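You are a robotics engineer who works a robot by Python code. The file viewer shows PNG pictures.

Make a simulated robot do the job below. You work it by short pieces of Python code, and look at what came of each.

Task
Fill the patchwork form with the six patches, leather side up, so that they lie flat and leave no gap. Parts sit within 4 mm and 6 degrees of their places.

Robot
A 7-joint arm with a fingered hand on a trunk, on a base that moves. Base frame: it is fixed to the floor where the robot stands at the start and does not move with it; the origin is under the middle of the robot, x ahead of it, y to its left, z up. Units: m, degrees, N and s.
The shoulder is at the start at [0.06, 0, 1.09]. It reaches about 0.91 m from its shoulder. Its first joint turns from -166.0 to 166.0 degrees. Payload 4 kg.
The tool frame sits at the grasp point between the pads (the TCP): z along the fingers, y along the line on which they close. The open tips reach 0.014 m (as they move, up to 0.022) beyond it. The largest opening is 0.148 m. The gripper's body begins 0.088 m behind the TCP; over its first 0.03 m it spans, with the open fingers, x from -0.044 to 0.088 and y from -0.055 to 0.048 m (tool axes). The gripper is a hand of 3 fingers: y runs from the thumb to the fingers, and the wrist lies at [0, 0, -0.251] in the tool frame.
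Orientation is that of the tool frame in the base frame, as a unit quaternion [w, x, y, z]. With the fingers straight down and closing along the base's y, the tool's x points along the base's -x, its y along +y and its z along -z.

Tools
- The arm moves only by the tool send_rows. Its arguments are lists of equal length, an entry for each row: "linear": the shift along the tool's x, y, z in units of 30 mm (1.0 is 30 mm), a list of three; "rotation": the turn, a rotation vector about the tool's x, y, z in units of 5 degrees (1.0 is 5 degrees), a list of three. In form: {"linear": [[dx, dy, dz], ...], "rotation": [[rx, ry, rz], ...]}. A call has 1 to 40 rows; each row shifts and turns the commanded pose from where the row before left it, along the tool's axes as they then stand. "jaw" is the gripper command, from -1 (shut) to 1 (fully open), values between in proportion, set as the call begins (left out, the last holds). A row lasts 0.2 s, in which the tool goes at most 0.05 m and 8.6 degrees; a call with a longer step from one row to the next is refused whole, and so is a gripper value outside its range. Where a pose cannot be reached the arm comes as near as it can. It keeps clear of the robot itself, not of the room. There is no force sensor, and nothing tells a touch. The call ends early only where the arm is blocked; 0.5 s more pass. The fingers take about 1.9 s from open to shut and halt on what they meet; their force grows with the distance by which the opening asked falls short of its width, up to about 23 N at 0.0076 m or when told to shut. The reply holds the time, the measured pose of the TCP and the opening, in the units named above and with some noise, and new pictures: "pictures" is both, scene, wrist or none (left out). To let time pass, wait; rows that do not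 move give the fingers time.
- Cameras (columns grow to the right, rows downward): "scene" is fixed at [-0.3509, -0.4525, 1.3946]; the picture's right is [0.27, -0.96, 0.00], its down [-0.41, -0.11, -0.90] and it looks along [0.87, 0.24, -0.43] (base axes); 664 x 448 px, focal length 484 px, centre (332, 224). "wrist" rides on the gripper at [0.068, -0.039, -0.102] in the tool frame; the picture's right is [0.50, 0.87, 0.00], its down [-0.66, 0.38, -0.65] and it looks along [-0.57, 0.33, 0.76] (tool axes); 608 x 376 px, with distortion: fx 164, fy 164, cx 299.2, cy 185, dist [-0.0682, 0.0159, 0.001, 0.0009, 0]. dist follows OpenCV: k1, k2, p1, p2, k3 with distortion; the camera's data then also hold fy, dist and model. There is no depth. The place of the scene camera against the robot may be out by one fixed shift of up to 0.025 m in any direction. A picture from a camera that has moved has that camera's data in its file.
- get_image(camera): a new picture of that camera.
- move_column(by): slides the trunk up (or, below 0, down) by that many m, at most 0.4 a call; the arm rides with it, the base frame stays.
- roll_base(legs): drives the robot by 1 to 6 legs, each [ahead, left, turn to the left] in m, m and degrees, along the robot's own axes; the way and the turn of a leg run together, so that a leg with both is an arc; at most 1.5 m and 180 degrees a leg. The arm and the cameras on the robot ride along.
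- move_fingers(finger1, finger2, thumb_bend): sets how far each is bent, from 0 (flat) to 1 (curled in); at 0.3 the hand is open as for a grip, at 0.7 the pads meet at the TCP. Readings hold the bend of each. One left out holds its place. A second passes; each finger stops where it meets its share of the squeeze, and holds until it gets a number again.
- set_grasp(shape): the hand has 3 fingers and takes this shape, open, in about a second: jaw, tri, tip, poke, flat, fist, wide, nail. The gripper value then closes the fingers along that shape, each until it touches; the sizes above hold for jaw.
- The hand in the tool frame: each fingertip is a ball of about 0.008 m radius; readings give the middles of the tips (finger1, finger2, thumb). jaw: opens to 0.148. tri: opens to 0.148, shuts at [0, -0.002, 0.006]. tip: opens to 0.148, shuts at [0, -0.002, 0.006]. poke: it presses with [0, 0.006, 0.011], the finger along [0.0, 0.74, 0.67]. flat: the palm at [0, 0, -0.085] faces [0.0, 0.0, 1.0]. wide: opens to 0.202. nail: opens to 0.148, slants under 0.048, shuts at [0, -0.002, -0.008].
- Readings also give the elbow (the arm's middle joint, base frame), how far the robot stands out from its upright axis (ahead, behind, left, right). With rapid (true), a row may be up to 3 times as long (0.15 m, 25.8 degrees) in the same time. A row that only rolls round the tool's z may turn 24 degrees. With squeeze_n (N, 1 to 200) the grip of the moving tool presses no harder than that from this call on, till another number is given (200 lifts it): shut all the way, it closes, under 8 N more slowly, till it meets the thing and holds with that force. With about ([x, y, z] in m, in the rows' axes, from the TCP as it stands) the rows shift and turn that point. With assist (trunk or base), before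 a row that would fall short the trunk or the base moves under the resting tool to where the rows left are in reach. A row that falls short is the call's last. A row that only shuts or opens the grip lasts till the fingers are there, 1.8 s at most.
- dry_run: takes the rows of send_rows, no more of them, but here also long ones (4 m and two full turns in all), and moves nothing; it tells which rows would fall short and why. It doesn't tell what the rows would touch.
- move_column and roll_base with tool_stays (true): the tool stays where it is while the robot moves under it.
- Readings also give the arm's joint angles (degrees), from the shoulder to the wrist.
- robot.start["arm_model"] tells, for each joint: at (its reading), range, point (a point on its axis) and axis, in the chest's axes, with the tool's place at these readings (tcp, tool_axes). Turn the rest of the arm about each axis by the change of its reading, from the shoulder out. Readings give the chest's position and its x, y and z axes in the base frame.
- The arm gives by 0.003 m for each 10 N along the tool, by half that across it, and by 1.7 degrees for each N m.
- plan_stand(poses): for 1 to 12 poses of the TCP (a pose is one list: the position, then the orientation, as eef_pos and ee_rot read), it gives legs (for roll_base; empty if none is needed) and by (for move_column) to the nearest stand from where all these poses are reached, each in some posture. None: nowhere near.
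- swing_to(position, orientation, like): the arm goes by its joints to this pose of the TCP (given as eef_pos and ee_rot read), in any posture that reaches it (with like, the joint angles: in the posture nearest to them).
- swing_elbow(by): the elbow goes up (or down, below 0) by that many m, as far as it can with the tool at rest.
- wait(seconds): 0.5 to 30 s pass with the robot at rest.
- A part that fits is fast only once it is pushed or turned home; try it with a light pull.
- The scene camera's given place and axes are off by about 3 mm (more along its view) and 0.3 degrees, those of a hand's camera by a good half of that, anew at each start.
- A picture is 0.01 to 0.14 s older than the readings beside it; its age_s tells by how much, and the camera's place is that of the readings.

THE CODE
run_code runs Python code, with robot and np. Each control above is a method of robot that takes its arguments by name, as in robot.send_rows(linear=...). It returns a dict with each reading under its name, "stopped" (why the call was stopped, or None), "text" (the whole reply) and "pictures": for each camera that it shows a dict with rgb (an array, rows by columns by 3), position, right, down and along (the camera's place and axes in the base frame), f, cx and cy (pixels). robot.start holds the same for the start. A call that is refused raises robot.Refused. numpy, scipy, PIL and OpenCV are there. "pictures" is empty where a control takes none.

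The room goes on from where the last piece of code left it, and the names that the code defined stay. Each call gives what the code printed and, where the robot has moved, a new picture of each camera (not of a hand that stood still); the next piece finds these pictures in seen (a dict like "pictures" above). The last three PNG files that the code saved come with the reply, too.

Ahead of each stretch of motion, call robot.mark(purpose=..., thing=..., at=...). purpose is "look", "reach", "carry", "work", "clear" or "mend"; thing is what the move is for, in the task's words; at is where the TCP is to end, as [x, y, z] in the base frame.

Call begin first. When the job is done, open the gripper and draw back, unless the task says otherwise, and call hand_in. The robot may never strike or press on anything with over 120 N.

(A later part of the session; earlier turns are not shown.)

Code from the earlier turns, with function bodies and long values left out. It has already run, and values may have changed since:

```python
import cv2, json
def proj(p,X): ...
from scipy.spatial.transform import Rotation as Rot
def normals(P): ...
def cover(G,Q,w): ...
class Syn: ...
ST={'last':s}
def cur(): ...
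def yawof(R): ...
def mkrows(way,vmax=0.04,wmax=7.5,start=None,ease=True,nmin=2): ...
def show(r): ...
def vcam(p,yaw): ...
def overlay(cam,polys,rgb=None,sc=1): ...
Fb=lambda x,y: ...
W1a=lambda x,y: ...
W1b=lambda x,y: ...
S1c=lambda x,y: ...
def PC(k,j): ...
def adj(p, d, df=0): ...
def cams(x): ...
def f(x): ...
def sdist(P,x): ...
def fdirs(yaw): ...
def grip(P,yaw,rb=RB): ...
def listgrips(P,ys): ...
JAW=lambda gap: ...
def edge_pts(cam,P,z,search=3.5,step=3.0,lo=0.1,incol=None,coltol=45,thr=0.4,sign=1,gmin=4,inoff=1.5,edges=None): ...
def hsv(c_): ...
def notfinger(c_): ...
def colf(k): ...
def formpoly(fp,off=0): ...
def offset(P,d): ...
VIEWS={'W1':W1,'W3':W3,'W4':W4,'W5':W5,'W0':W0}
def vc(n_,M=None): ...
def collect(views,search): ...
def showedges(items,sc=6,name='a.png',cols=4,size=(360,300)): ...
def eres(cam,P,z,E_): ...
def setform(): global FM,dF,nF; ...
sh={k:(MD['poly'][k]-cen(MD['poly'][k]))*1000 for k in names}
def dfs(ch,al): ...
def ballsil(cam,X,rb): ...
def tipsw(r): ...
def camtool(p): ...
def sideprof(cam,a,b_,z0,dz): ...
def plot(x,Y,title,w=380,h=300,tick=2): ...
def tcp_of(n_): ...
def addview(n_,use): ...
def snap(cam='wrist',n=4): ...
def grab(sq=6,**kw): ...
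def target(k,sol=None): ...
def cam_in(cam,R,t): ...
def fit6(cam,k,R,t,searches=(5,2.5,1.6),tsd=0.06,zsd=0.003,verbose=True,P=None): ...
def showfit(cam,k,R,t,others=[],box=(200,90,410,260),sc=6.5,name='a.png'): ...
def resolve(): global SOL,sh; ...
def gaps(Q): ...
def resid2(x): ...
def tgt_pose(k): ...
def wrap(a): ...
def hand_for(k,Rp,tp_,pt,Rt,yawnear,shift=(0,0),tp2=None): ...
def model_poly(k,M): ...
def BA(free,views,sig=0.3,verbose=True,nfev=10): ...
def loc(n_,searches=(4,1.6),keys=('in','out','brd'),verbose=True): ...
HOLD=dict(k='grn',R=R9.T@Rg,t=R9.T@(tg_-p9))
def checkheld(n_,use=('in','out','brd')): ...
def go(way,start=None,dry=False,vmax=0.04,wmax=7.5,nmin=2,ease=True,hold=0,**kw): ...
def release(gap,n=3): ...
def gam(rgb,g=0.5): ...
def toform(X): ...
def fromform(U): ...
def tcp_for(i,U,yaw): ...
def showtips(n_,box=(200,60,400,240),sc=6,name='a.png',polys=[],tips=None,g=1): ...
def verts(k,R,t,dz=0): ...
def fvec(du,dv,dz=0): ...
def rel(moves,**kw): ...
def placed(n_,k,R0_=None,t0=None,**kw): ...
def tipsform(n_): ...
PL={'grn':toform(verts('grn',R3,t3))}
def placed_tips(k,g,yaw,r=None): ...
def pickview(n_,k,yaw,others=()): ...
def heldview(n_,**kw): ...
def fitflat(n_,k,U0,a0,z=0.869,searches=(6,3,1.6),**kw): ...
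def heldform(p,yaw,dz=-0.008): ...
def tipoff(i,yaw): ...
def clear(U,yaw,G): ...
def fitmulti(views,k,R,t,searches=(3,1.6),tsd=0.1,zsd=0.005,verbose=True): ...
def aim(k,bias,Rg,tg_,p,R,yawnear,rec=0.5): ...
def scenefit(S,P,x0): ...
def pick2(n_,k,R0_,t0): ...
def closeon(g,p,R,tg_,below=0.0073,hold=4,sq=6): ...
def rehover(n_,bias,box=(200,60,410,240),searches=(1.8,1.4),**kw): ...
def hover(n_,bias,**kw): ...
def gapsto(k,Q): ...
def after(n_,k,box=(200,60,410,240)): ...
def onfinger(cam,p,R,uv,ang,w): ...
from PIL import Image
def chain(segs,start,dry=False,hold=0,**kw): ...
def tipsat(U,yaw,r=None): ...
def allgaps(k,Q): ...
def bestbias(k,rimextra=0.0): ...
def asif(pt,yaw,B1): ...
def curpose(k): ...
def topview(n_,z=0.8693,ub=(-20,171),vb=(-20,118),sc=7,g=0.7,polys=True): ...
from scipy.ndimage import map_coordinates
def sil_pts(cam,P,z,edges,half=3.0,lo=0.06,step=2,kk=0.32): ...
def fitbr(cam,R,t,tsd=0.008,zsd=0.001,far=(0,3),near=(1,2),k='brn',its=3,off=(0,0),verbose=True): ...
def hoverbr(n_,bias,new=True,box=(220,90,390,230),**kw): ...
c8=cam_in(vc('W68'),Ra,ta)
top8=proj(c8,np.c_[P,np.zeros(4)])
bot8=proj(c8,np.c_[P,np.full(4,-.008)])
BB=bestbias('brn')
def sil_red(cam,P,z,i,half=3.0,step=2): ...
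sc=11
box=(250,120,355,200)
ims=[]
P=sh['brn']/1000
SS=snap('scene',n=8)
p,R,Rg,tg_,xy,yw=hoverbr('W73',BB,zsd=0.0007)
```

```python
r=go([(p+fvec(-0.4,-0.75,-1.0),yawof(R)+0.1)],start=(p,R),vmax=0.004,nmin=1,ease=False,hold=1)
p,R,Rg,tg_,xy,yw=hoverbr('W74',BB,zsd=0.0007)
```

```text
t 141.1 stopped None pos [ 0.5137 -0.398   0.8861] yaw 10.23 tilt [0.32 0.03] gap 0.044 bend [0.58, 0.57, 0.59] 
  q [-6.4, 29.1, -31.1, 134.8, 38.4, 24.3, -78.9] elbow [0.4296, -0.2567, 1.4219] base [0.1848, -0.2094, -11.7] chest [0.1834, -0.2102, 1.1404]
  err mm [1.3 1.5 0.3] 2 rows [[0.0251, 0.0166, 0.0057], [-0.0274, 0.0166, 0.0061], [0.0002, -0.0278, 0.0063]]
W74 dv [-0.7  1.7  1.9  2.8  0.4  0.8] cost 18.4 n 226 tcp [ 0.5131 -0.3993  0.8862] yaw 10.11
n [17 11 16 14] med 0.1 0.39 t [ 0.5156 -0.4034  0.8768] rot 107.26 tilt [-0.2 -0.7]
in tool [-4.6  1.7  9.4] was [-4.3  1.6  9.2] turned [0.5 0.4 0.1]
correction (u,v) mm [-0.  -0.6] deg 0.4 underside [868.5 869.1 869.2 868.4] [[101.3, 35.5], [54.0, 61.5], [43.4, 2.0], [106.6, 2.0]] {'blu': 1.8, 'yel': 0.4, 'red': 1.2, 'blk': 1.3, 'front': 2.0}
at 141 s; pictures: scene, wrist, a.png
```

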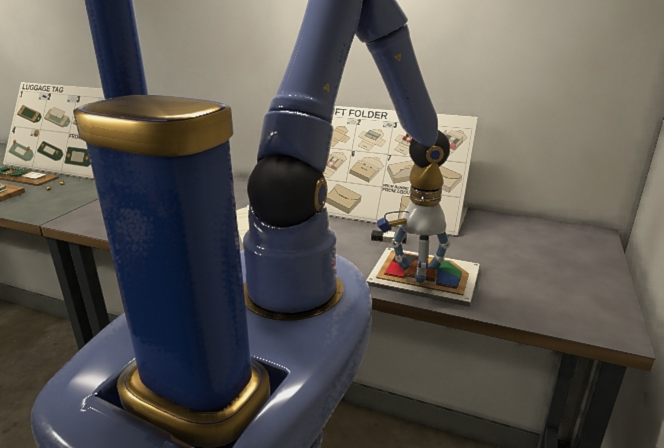

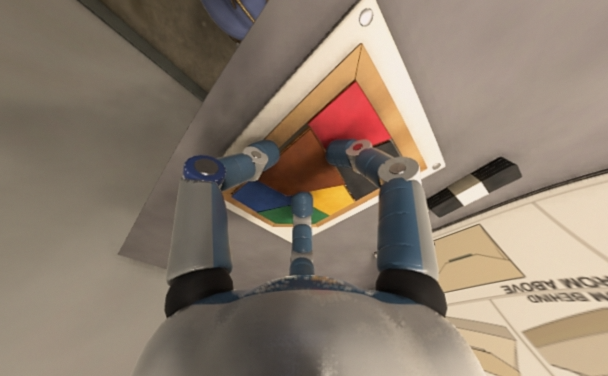

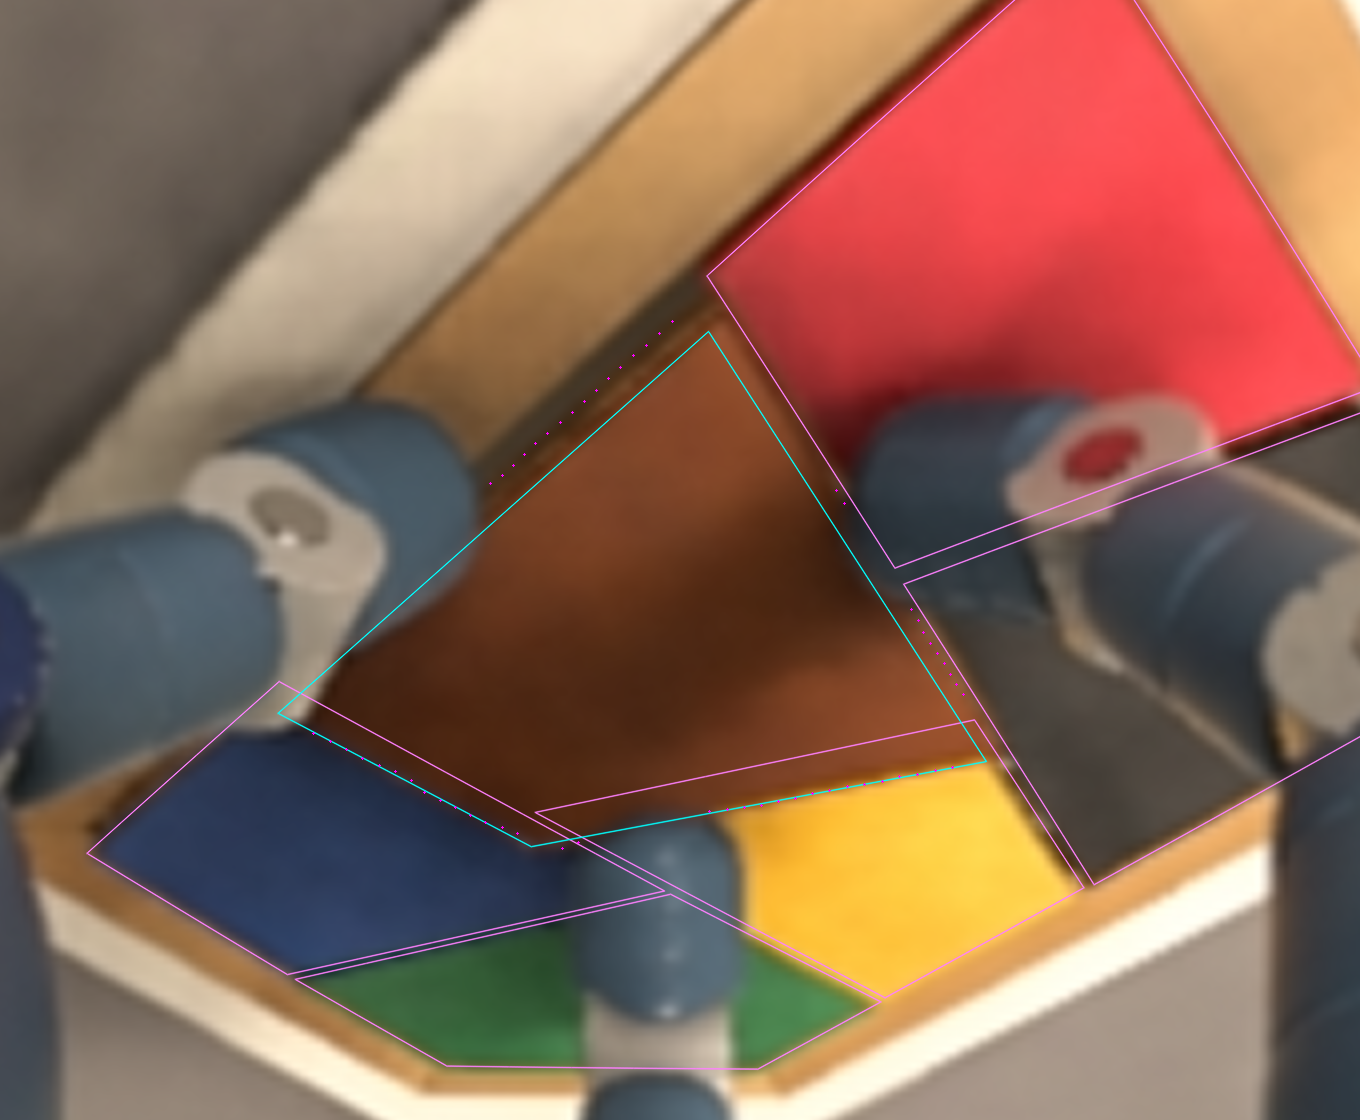

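```python
r=robot.send_rows(linear=[[0,0,0]]*2,rotation=[[0,0,0]]*2,squeeze_n=1,pictures='wrist');ST['last']=r;show(r);print(r['fingertips'])
p,R,Rg,tg_,xy,yw=hoverbr('W75',BB,zsd=0.003,tsd=0.02,its=4)
```

```text
t 142.2 stopped None pos [ 0.5115 -0.3975  0.8863] yaw 10.71 tilt [-0.07 -0.09] gap 0.0458 bend [0.58, 0.56, 0.58] 
  q [-6.8, 29.2, -31.6, 134.7, 37.7, 24.5, -78.7] elbow [0.4343, -0.2548, 1.4188] base [0.1848, -0.2094, -11.7] chest [0.1834, -0.2102, 1.1404]
[[0.026, 0.0164, 0.0067], [-0.0285, 0.0161, 0.0062], [-0.0007, -0.0307, 0.0063]]
W75 dv [1.  1.2 0.9 2.  0.6 7. ] cost 22.9 n 221 tcp [ 0.5131 -0.3995  0.8861] yaw 10.38
n [17  7  9 14] med 0.07 0.52 t [ 0.5154 -0.4038  0.8768] rot 108.27 tilt [-0.5 -1.3]
in tool [-4.7  1.4  9.3] was [-4.3  1.6  9.2] turned [ 1.1 -0.2  0.8]
correction (u,v) mm [-0.4 -0.4] deg -0.6 underside [868.2 869.5 869.3 867.9] [[101.5, 35.8], [53.7, 61.0], [44.1, 1.2], [107.4, 2.4]] {'blu': 1.0, 'yel': 0.8, 'red': 1.7, 'blk': 1.3, 'front': 1.2}
at 142 s; pictures: scene, wrist, a.png
```

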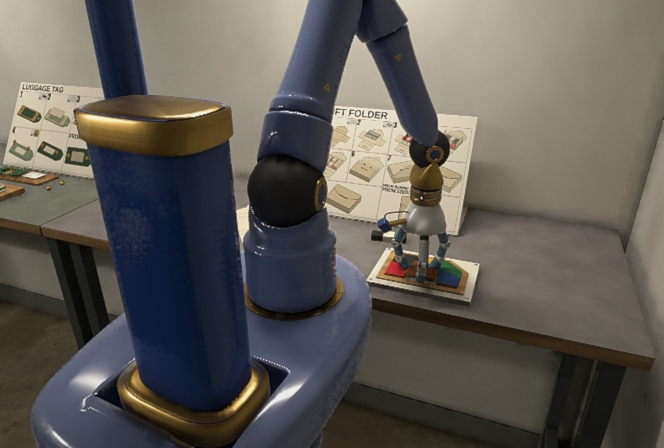

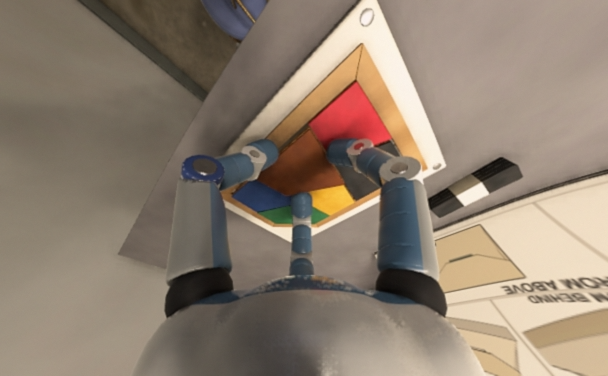

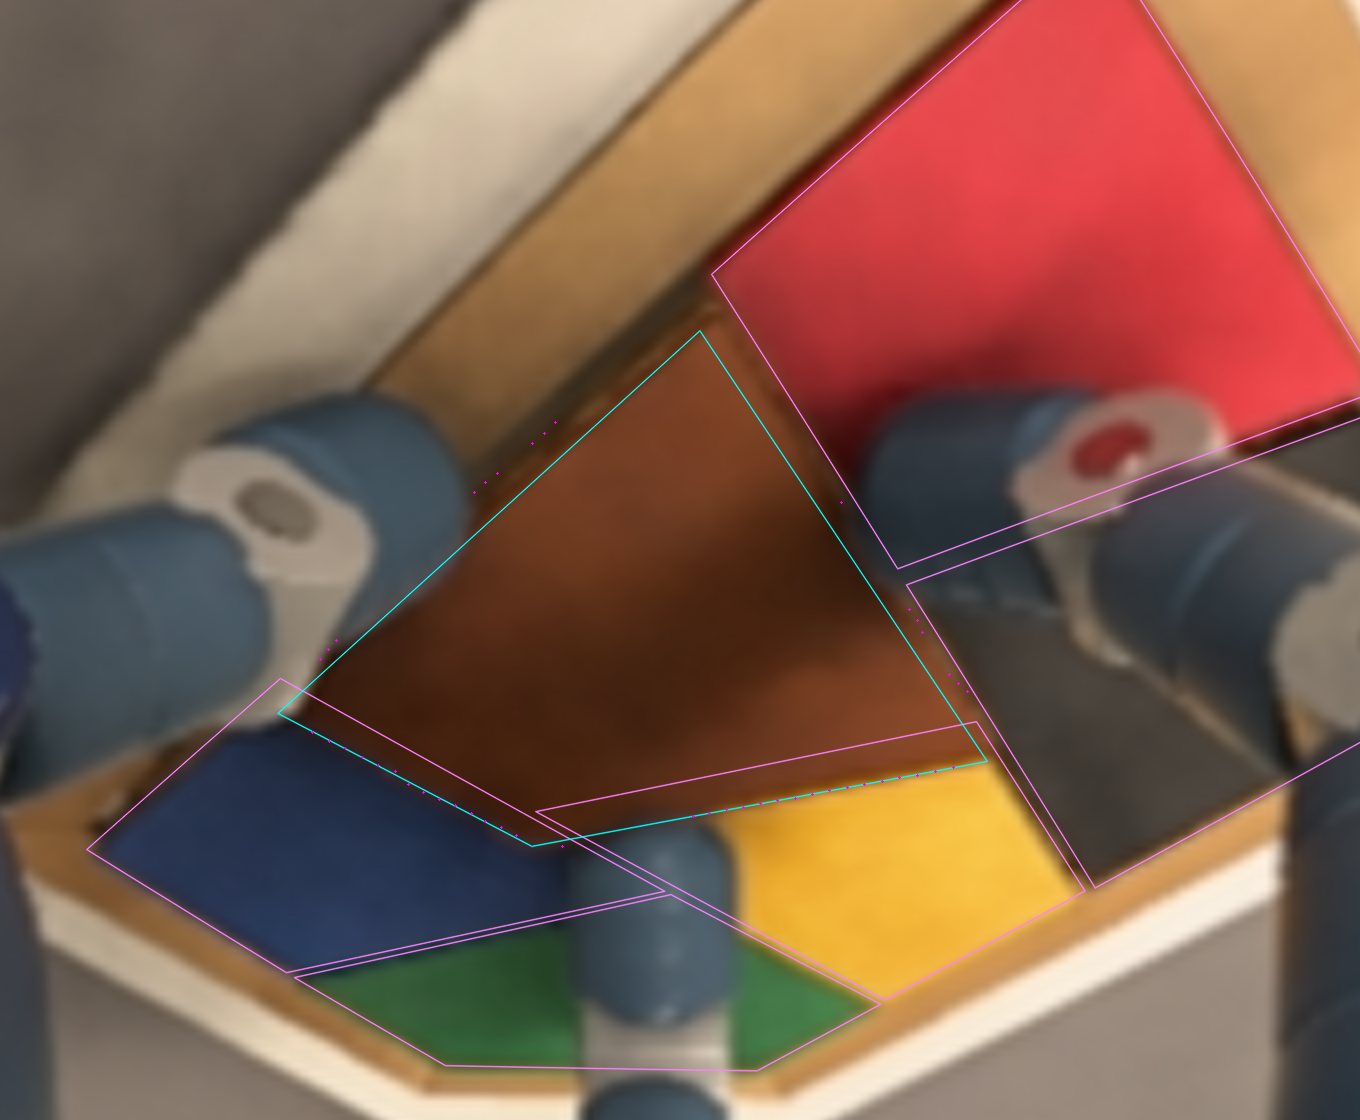

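```python
release(0.055,n=2)
Rf,tf=after('W76','brn',box=(220,90,390,230));print(tipsform('W76'))
Image.fromarray(topview('W76',polys=False)).save('b.png')
SS=snap('scene',n=8);Image.fromarray(gam(SS['rgb'],0.7).clip(0,255).astype(np.uint8)[225:310,365:485]).resize((1440,1020),Image.BICUBIC).save('c.png')
```

```text
t 143.5 stopped None pos [ 0.5115 -0.3973  0.8862] yaw 10.71 tilt [-0.07 -0.09] gap 0.0553 bend [0.55, 0.53, 0.56] 
  q [-6.9, 29.3, -31.6, 134.7, 37.7, 24.5, -78.6] elbow [0.4343, -0.2548, 1.4188] base [0.1848, -0.2094, -11.7] chest [0.1834, -0.2102, 1.1403]
[[0.0304, 0.0192, 0.0056], [-0.034, 0.0204, 0.007], [-0.0006, -0.0342, 0.0062]]
W76 dv [-0.2  0.9  0.6  3.   1.3  1.9] cost 17.9 n 219 tcp [ 0.5119 -0.3998  0.886 ] yaw 10.64
brn n [ 4 26 26  7] med px 0.21 t [ 0.5111 -0.4016  0.8729] rot 107.88 tilt [ 6.5 -1. ] sd [ 0.3  0.3  0.9 15.2 12.7  4.6]
  off mm (u,v) [-1.2 -3.6] deg 0.0 under [[99.9, 30.2], [52.2, 55.4], [42.5, -3.9], [105.7, -3.0]] [863.5 860.8 867.7 867.3]
brn n [ 3 27 23  0] med px 0.34 t [ 0.5119 -0.4024  0.8693] rot 108.85 tilt [ 0. -0.] sd [0.1 0.1 0.2 1.  1.  4.2]
  off mm (u,v) [-0.5 -2.8] deg 1.0 under [[100.5, 32.4], [52.4, 57.1], [43.5, -2.7], [106.7, -0.9]] [861.3 861.3 861.3 861.3]
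{'blu': 2.2, 'yel': 4.2, 'red': 1.2, 'blk': 0.7, 'front': -2.7}
[[ 35.5622301   30.34902594]
 [ 96.84790088  50.16348504]
 [ 80.71150488 -11.77220467]]
at 144 s; pictures: scene, wrist, a.png, b.png, c.png
```

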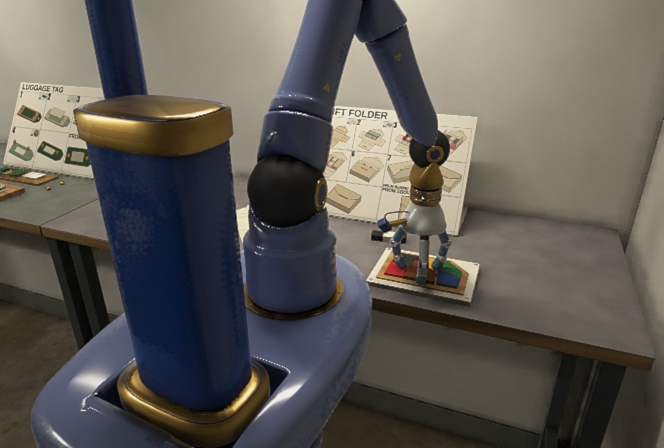

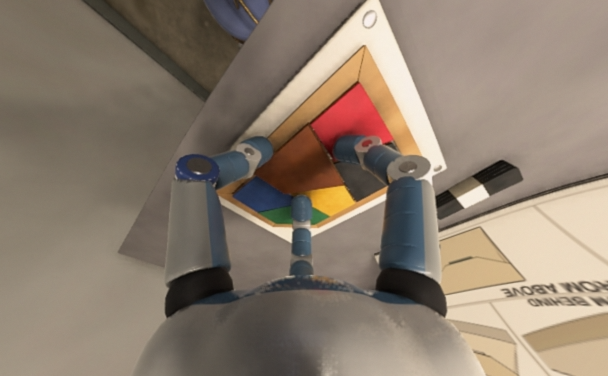

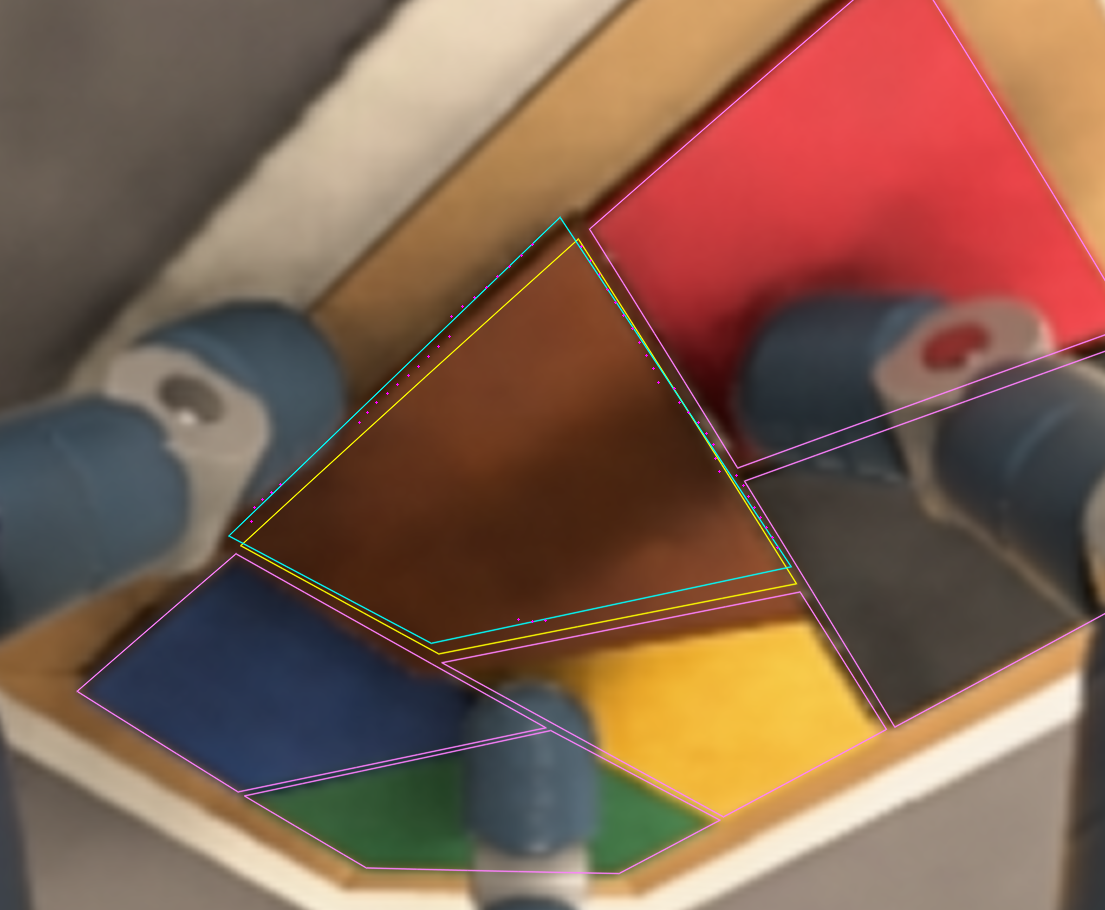

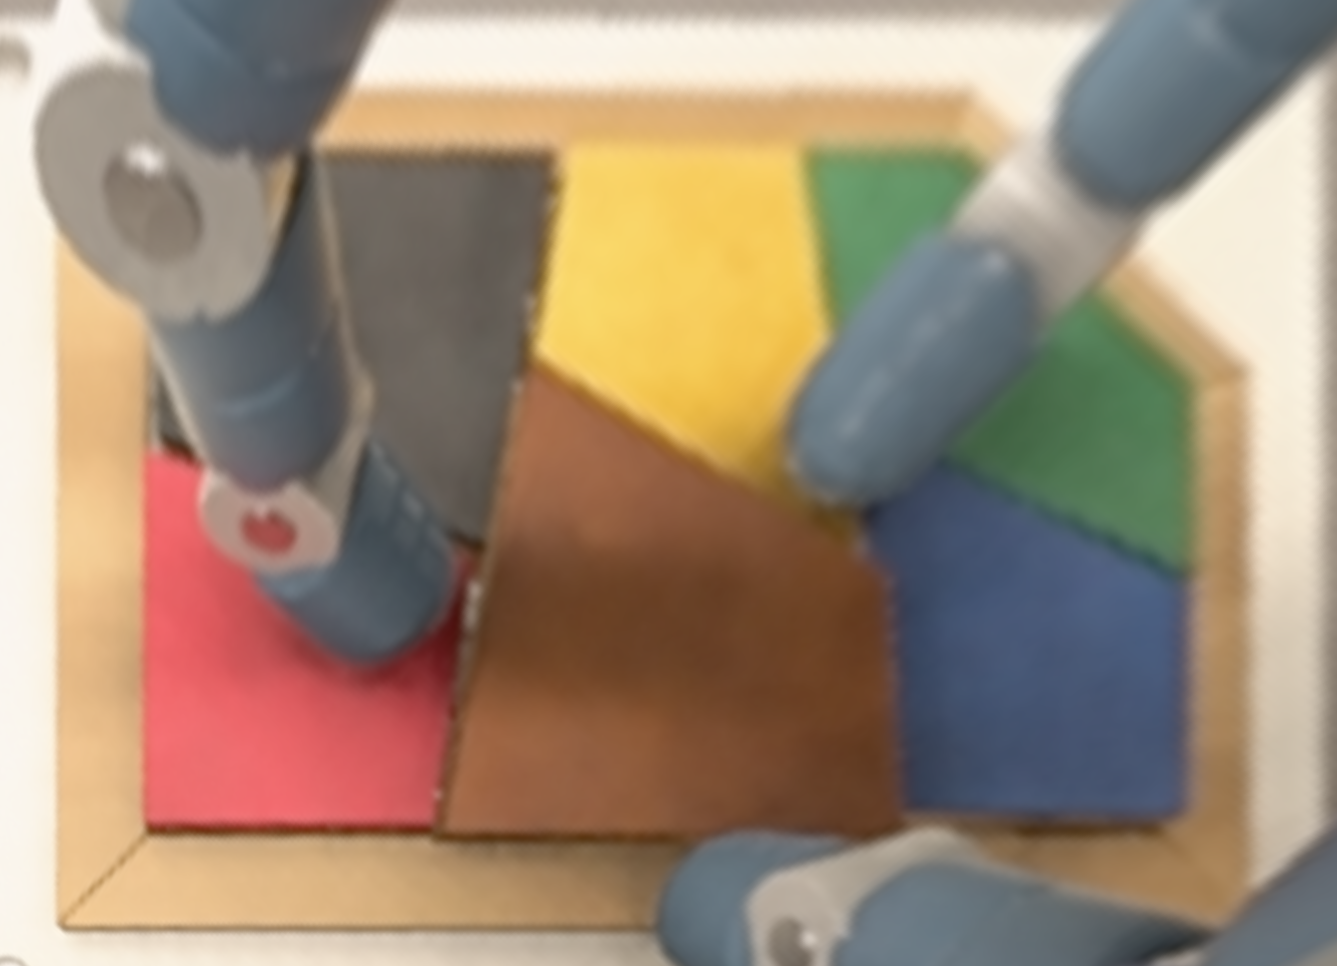

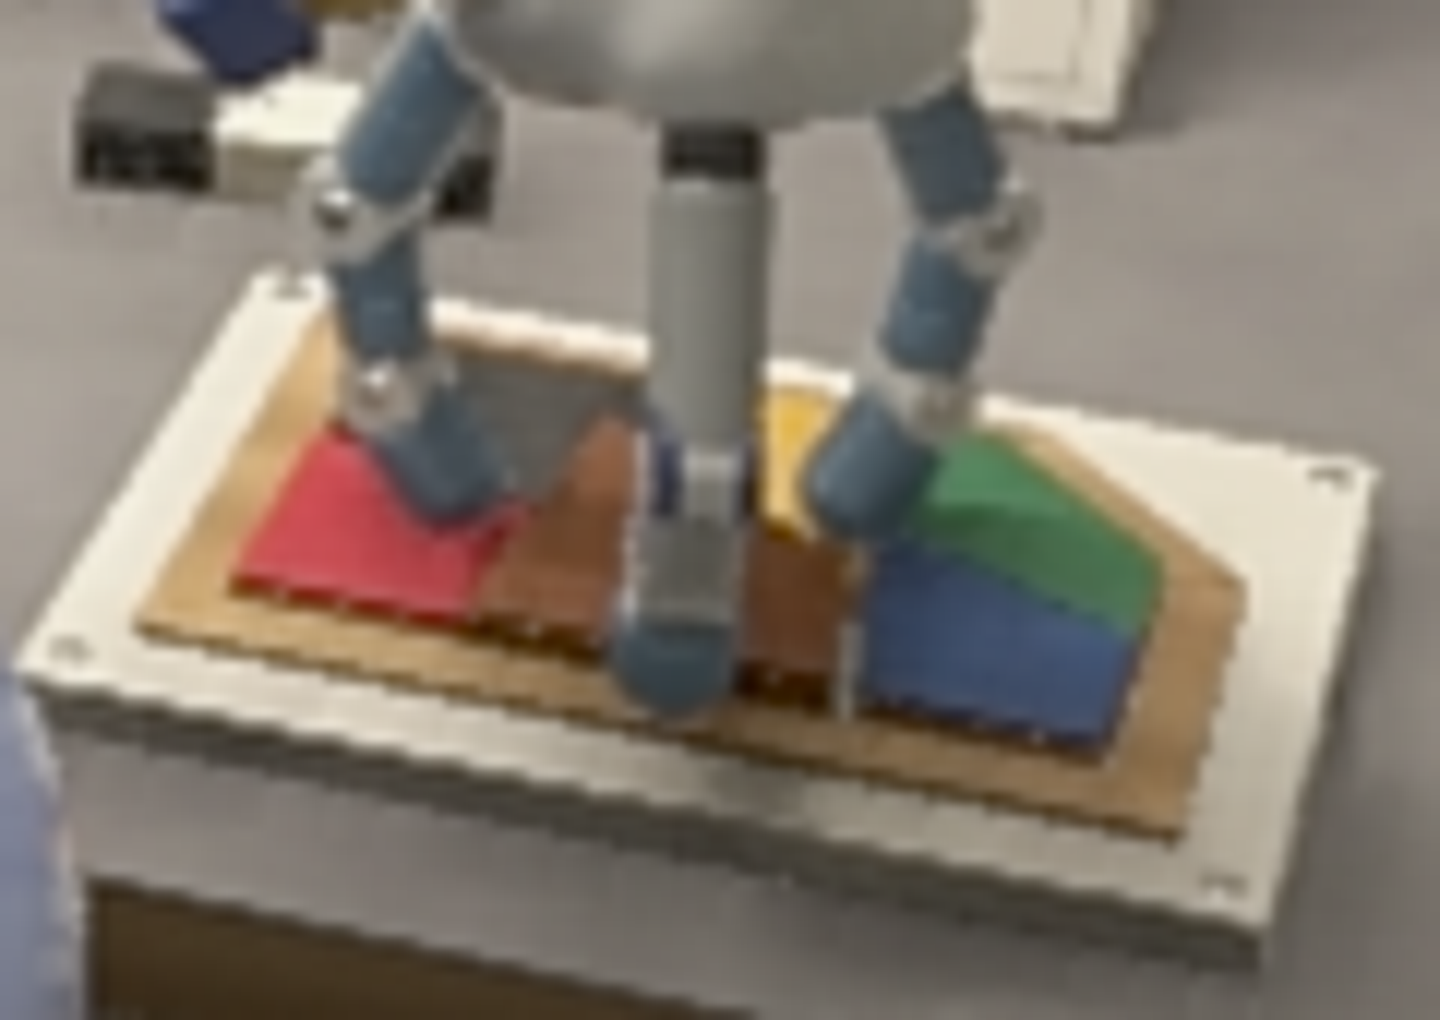

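```python
c_,a=tgt_pose('brn')
def posefrom(U,da,tu,tv,z):
    # tu,tv: slope (deg) of the top face along u and v
    eu,ev=fvec(1000,0,0),fvec(0,1000,0)
    Rt=Rot.from_rotvec(np.radians(tv)*eu-np.radians(tu)*ev).as_matrix()
    return Rt@Rot.from_rotvec([0,0,np.radians(a+da)]).as_matrix(),np.r_[fromform(U),z]
U0=toform(c_)
for U,tv,z in [(U0+[0,-0.5],7.5,0.8722),(U0+[0,-1.5],4.5,0.8742)]:
    R0_,t0=posefrom(U,-0.3,0,tv,z);print('start',(verts('brn',R0_,t0,-.008)[:,2]*1000).round(1))
    Rb,tb=placed('W76','brn',R0_,t0,searches=(2.5,1.6,1.4),zsd=0.003,tsd=0.1)
showfit(vc('W76'),'brn',Rb,tb,others=[(fromform(PL[j]),0.8693,(255,128,255)) for j in PL],box=(240,105,360,210),sc=11)
im=cv2.resize(gam(VIEWS['W76']['rgb'],0.55).astype(np.float32),None,fx=11,fy=11,interpolation=cv2.INTER_CUBIC).clip(0,255).astype(np.uint8)
Image.fromarray(im[105*11:210*11,240*11:360*11]).save('b.png')
```

```text
start [865.7 869.  861.2 861.3]
brn n [24 19 27 15] med px 0.09 t [ 0.5117 -0.4023  0.8758] rot 106.79 tilt [-7.4  2.1] sd [ 0.3  0.3  0.7 14.9 11.3  5.1]
  off mm (u,v) [-0.6 -3. ] deg -1.0 under [[100.9, 32.3], [53.7, 58.3], [42.9, -0.7], [106.2, -0.9]] [869.9 872.3 864.2 865.5]
start [867.1 869.1 864.4 864.4]
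brn n [24 21 27 15] med px 0.09 t [ 0.5116 -0.4021  0.8761] rot 106.95 tilt [-7.2  1.7] sd [ 0.2  0.3  0.6 14.  10.6  4.5]
  off mm (u,v) [-0.7 -3.1] deg -0.9 under [[100.7, 32.2], [53.4, 58.1], [42.7, -0.9], [106.0, -1.0]] [870.  872.6 864.8 865.8]
at 144 s; pictures: a.png, b.png
```

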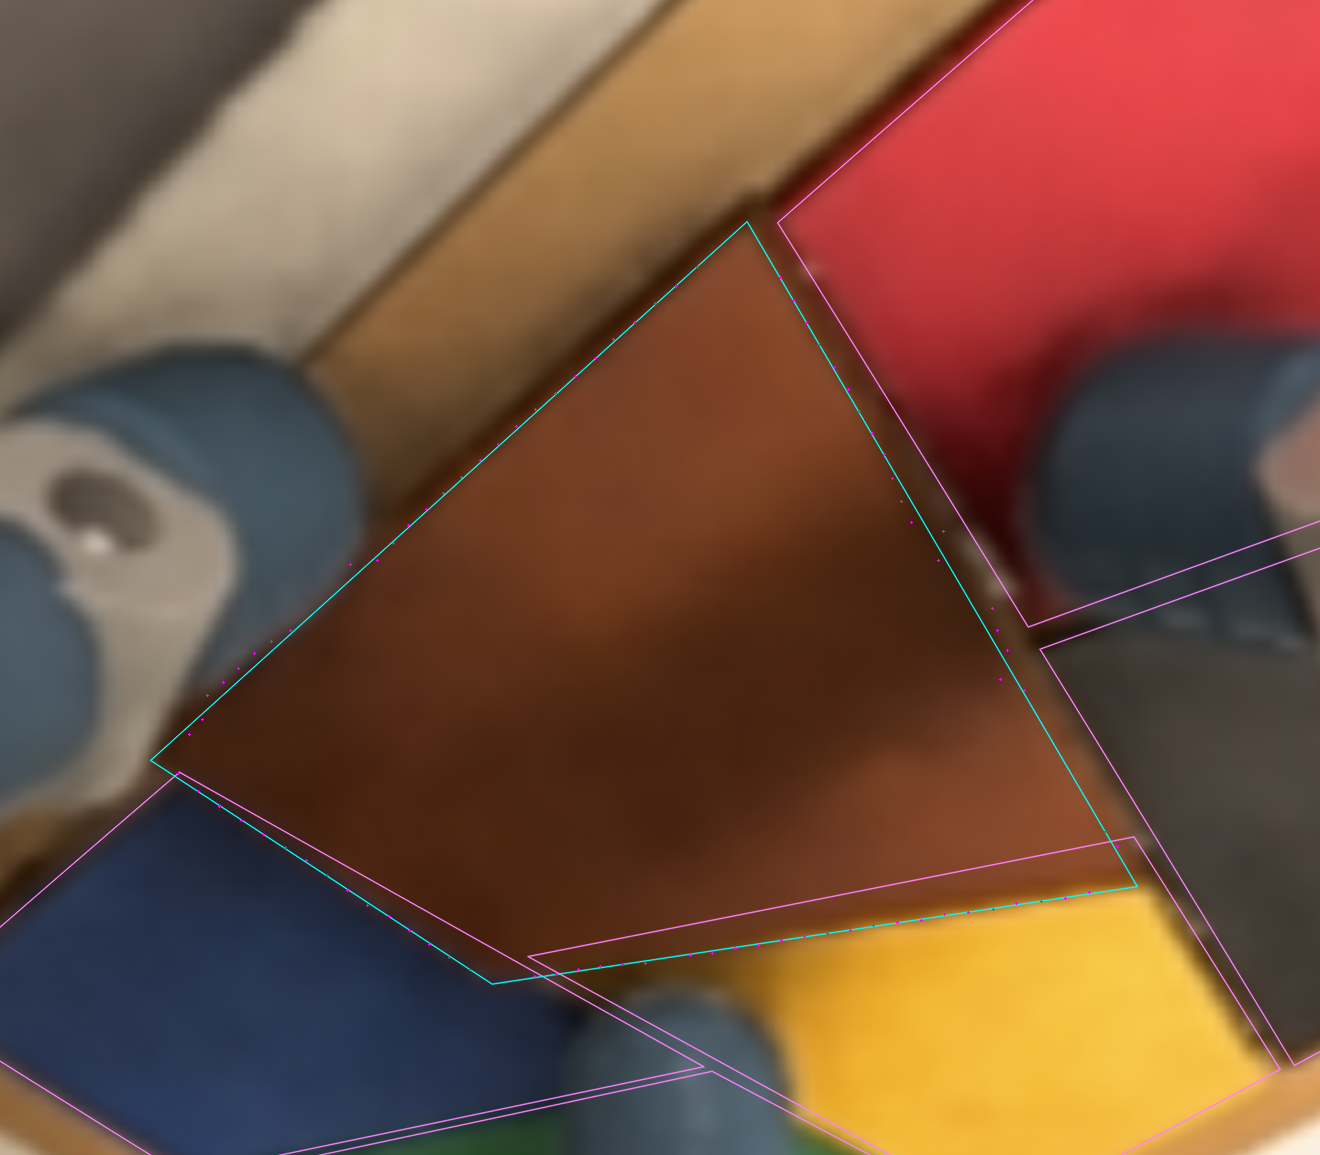

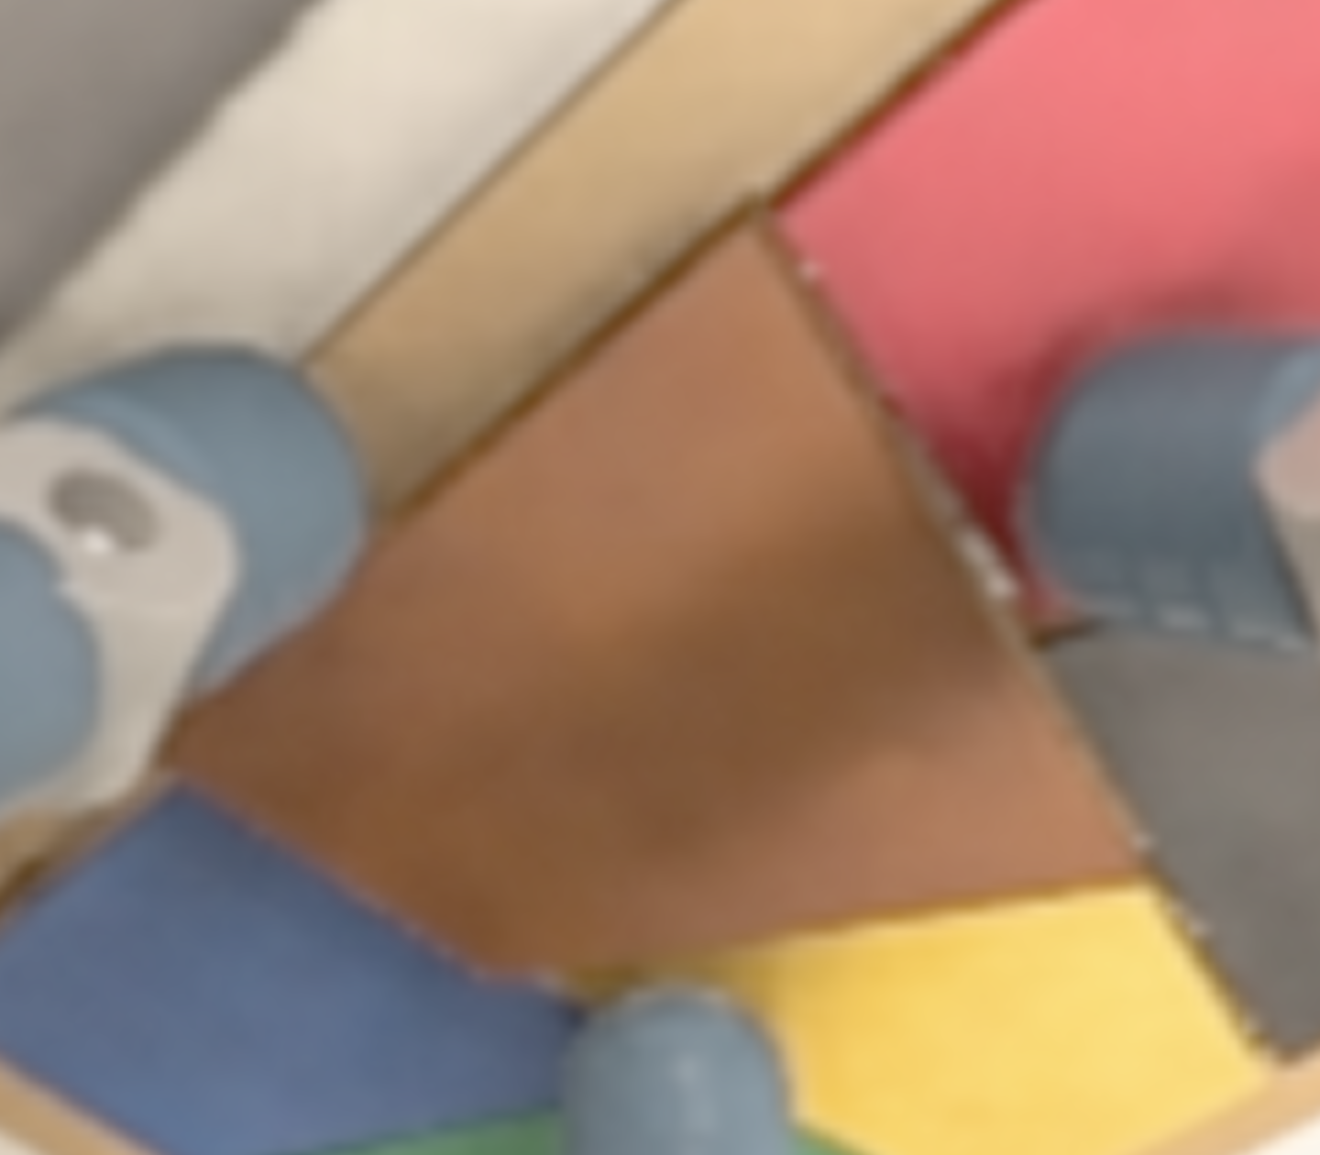

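```python
def rowsto(p0,R0_,targets):
    lin=[];ro=[];p,R=np.array(p0,float),R0_
    for (p1,R1,n) in targets:
        pa,Ra_=p.copy(),R.copy();w=Rot.from_matrix(R1@Ra_.T).as_rotvec()
        for i in range(1,n+1):
            pn=pa+(np.array(p1)-pa)*i/n;Rn=Rot.from_rotvec(w*i/n).as_matrix()@Ra_
            lin.append((R.T@(pn-p)/0.03).tolist());ro.append((np.degrees(Rot.from_matrix(R.T@Rn).as_rotvec())/5).tolist());p,R=pn,Rn
    return lin,ro
def send(p0,R0_,targets,hold=1,**kw):
    lin,ro=rowsto(p0,R0_,targets);lin+=[[0,0,0]]*hold;ro+=[[0,0,0]]*hold
    r=robot.send_rows(linear=lin,rotation=ro,pictures='wrist',**kw);ST['last']=r;show(r);return r
def tips3(n_):
    p,R=tcp_of(n_);X=p+np.array(VIEWS[n_]['r']['fingertips'])@R.T;return np.c_[toform(X),X[:,2]*1000].round(1)
p,R=tcp_of('W76');print(tips3('W76'))
R1=R@Rot.from_rotvec([np.radians(-3),0,0]).as_matrix()
p1=p+fvec(6.8,1.5,-0.4)
X=p1+np.array(ST['last']['fingertips'])@R1.T;print(np.c_[toform(X),X[:,2]*1000].round(1))
robot.mark(purpose='mend',thing='brown patch',at=p1.round(4).tolist())
send(p,R,[(p+fvec(3,1,-0.4),R1,1),(p1,R1,3)],hold=1)
addview('W77',['in','out','brd']);loc('W77');print(tips3('W77'))
Image.fromarray(topview('W77',polys=False)).save('b.png')
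SS=snap('scene',n=8);Image.fromarray(gam(SS['rgb'],0.7).clip(0,255).astype(np.uint8)[225:310,365:485]).resize((1440,1020),Image.BICUBIC).save('c.png')
```

```text
[[ 35.6  30.3 880.4]
 [ 96.8  50.2 878.9]
 [ 80.7 -11.8 879.8]]
[[ 42.3  32.1 881. ]
 [103.6  52.  879.5]
 [ 87.4  -9.9 877.7]]
t 145.0 stopped None pos [ 0.5132 -0.4042  0.8868] yaw 10.72 tilt [3.05 0.45] gap 0.0515 bend [0.55, 0.55, 0.56] 
  q [-1.7, 28.1, -28.5, 135.9, 43.2, 22.2, -86.5] elbow [0.422, -0.2743, 1.422] base [0.1848, -0.2094, -11.7] chest [0.1834, -0.2101, 1.1405]
W77 dv [-0.5  2.   0.6  1.7  1.6  1.6] cost 13.7 n 223 tcp [ 0.5122 -0.4059  0.8855] yaw 10.63
[[ 42.5  30.1 879.8]
 [ 99.2  48.2 881.3]
 [ 86.7 -10.4 877.5]]
at 145 s; pictures: scene, wrist, b.png, c.png
```

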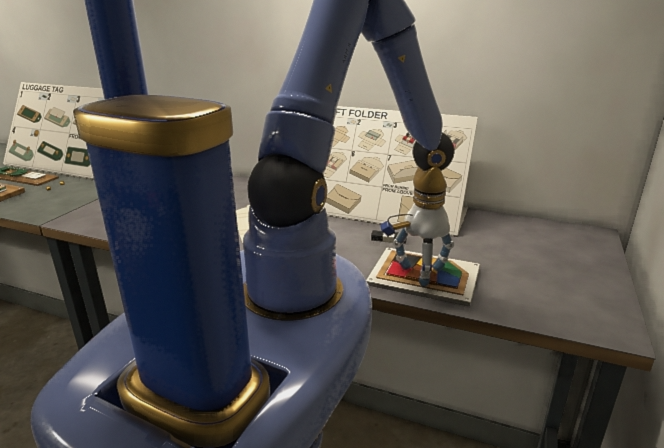

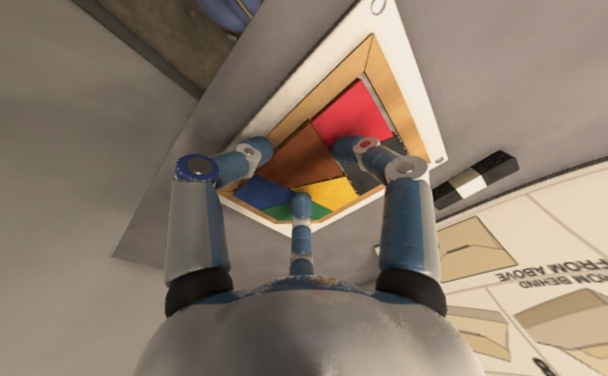

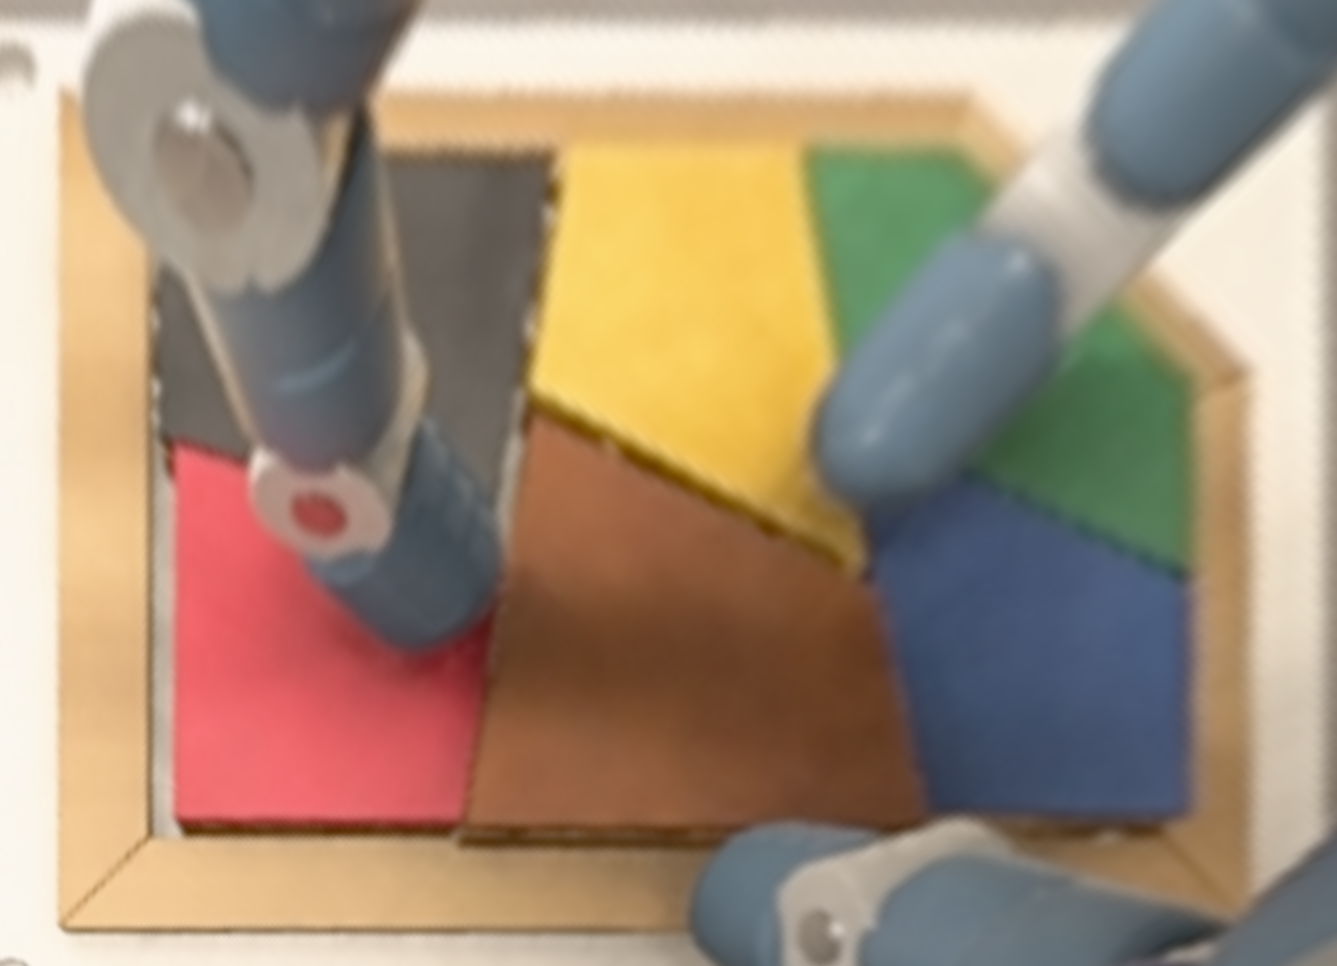

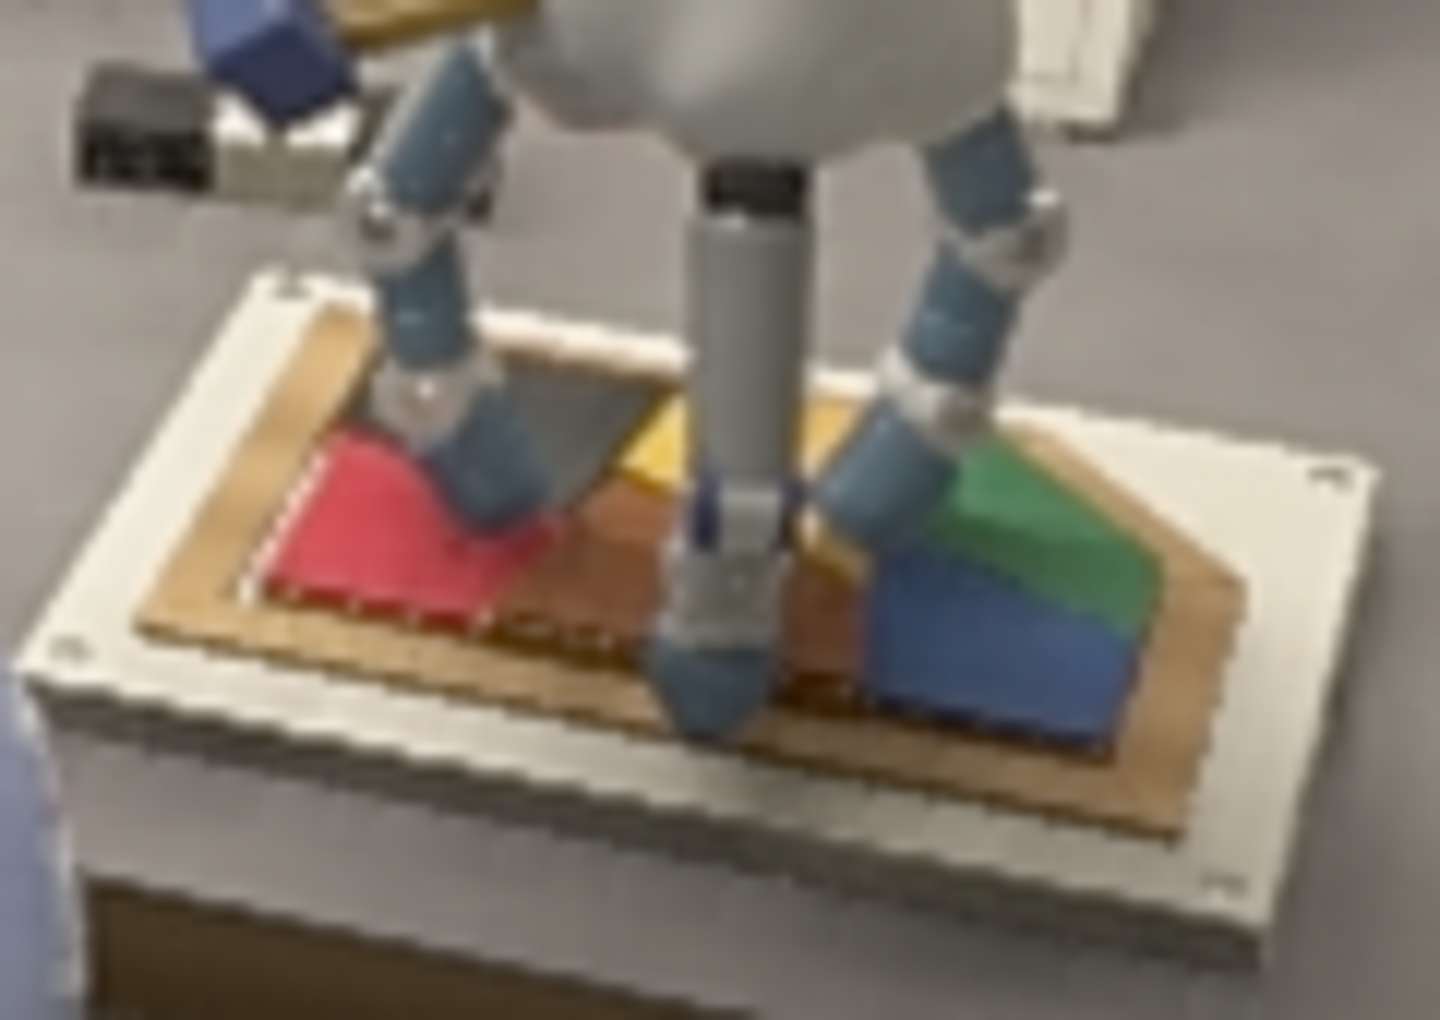

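```python
Rr,tr=fitflat('W77','red',toform(tgt_pose('red')[0])+[3,0],0,z=0.8693,tsd=0.001,zsd=0.0002,searches=(2.5,1.6))
R0_,t0=posefrom(U0+[1.5,-1.5],0,0,-3.4,0.8712)
Rb,tb=placed('W77','brn',R0_,t0,searches=(2.5,1.6,1.4),zsd=0.001,tsd=0.02)
showfit(vc('W77'),'brn',Rb,tb,others=[(fromform(PL[j]),0.8693,(255,128,255)) for j in PL if j!='red']+[(verts('red',Rr,tr)[:,:2],0.8693,(255,255,0))],box=(235,60,410,230),sc=7.5)
for k in ['yel','blu','grn','blk']:
    Rk,tk=curpose(k);placed('W77',k,Rk,tk,tsd=0.001,zsd=0.0002,searches=(2.5,1.6))
print(ST['last']['fingertips'],ST['last']['bend'])
```

```text
red n [14  9 28 28] med px 0.08 t [ 0.5207 -0.356   0.869 ] rot 90.23 tilt [0. 0.] sd [0.1 0.1 0.2 1.  1.  3.2]
  off mm (u,v) [3.9 0.2] deg -0.7 under [[45.6, 0.9], [52.5, 38.5], [4.8, 54.9], [4.6, 1.4]] [861. 861. 861. 861.]
brn n [25 26 28 15] med px 0.18 t [ 0.5117 -0.4042  0.8737] rot 107.68 tilt [ 4.  -0.6] sd [ 0.2  0.2  0.5 12.   5.8  6.2]
  off mm (u,v) [ 1.3 -2.8] deg -0.2 under [[102.5, 31.3], [54.9, 56.8], [44.8, -2.7], [108.1, -2.1]] [864.9 863.2 867.4 867.2]
yel n [13  7  0 18] med px 0.09 t [ 0.5613 -0.4151  0.8693] rot 57.07 tilt [-0.  0.] sd [0.2 0.2 0.2 1.  1.  7.2]
  off mm (u,v) [2.2 0.4] deg -0.0 under [[103.6, 37.0], [93.9, 97.1], [61.2, 97.1], [55.5, 62.7]] [861.3 861.3 861.3 861.3]
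blu n [ 9 12 15 11] med px 0.21 t [ 0.51   -0.4555  0.8692] rot 5.22 tilt [ 0. -0.] sd [0.2 0.3 0.2 1.  1.  9.1]
  off mm (u,v) [0.7 0.8] deg 0.4 under [[109.7, 1.7], [150.6, 1.8], [150.6, 34.5], [100.2, 57.8]] [861.2 861.2 861.2 861.2]
grn n [ 7 13  8  7  5] med px 0.02 t [ 0.5541 -0.457   0.8693] rot -106.88 tilt [ 0. -0.] sd [0.2 0.2 0.2 1.  1.  6.1]
  off mm (u,v) [0.6 0.5] deg 0.7 under [[93.6, 97.0], [100.7, 59.3], [151.1, 36.2], [150.6, 64.5], [116.6, 97.3]] [861.3 861.3 861.3 861.3 861.3]
blk n [ 8  7 10 10] med px 0.15 t [ 0.5679 -0.3659  0.8694] rot -162.25 tilt [ 0. -0.] sd [0.3 0.2 0.2 1.  1.  9.7]
  off mm (u,v) [ 2.  -0.1] deg 0.1 under [[3.3, 96.6], [3.5, 55.6], [50.1, 40.7], [59.2, 96.9]] [861.4 861.4 861.4 861.4]
[[0.0299, 0.0174, 0.0065], [-0.0296, 0.0184, 0.0052], [-0.0006, -0.0342, 0.0062]] [0.55, 0.55, 0.56]
at 145 s; pictures: a.png
```

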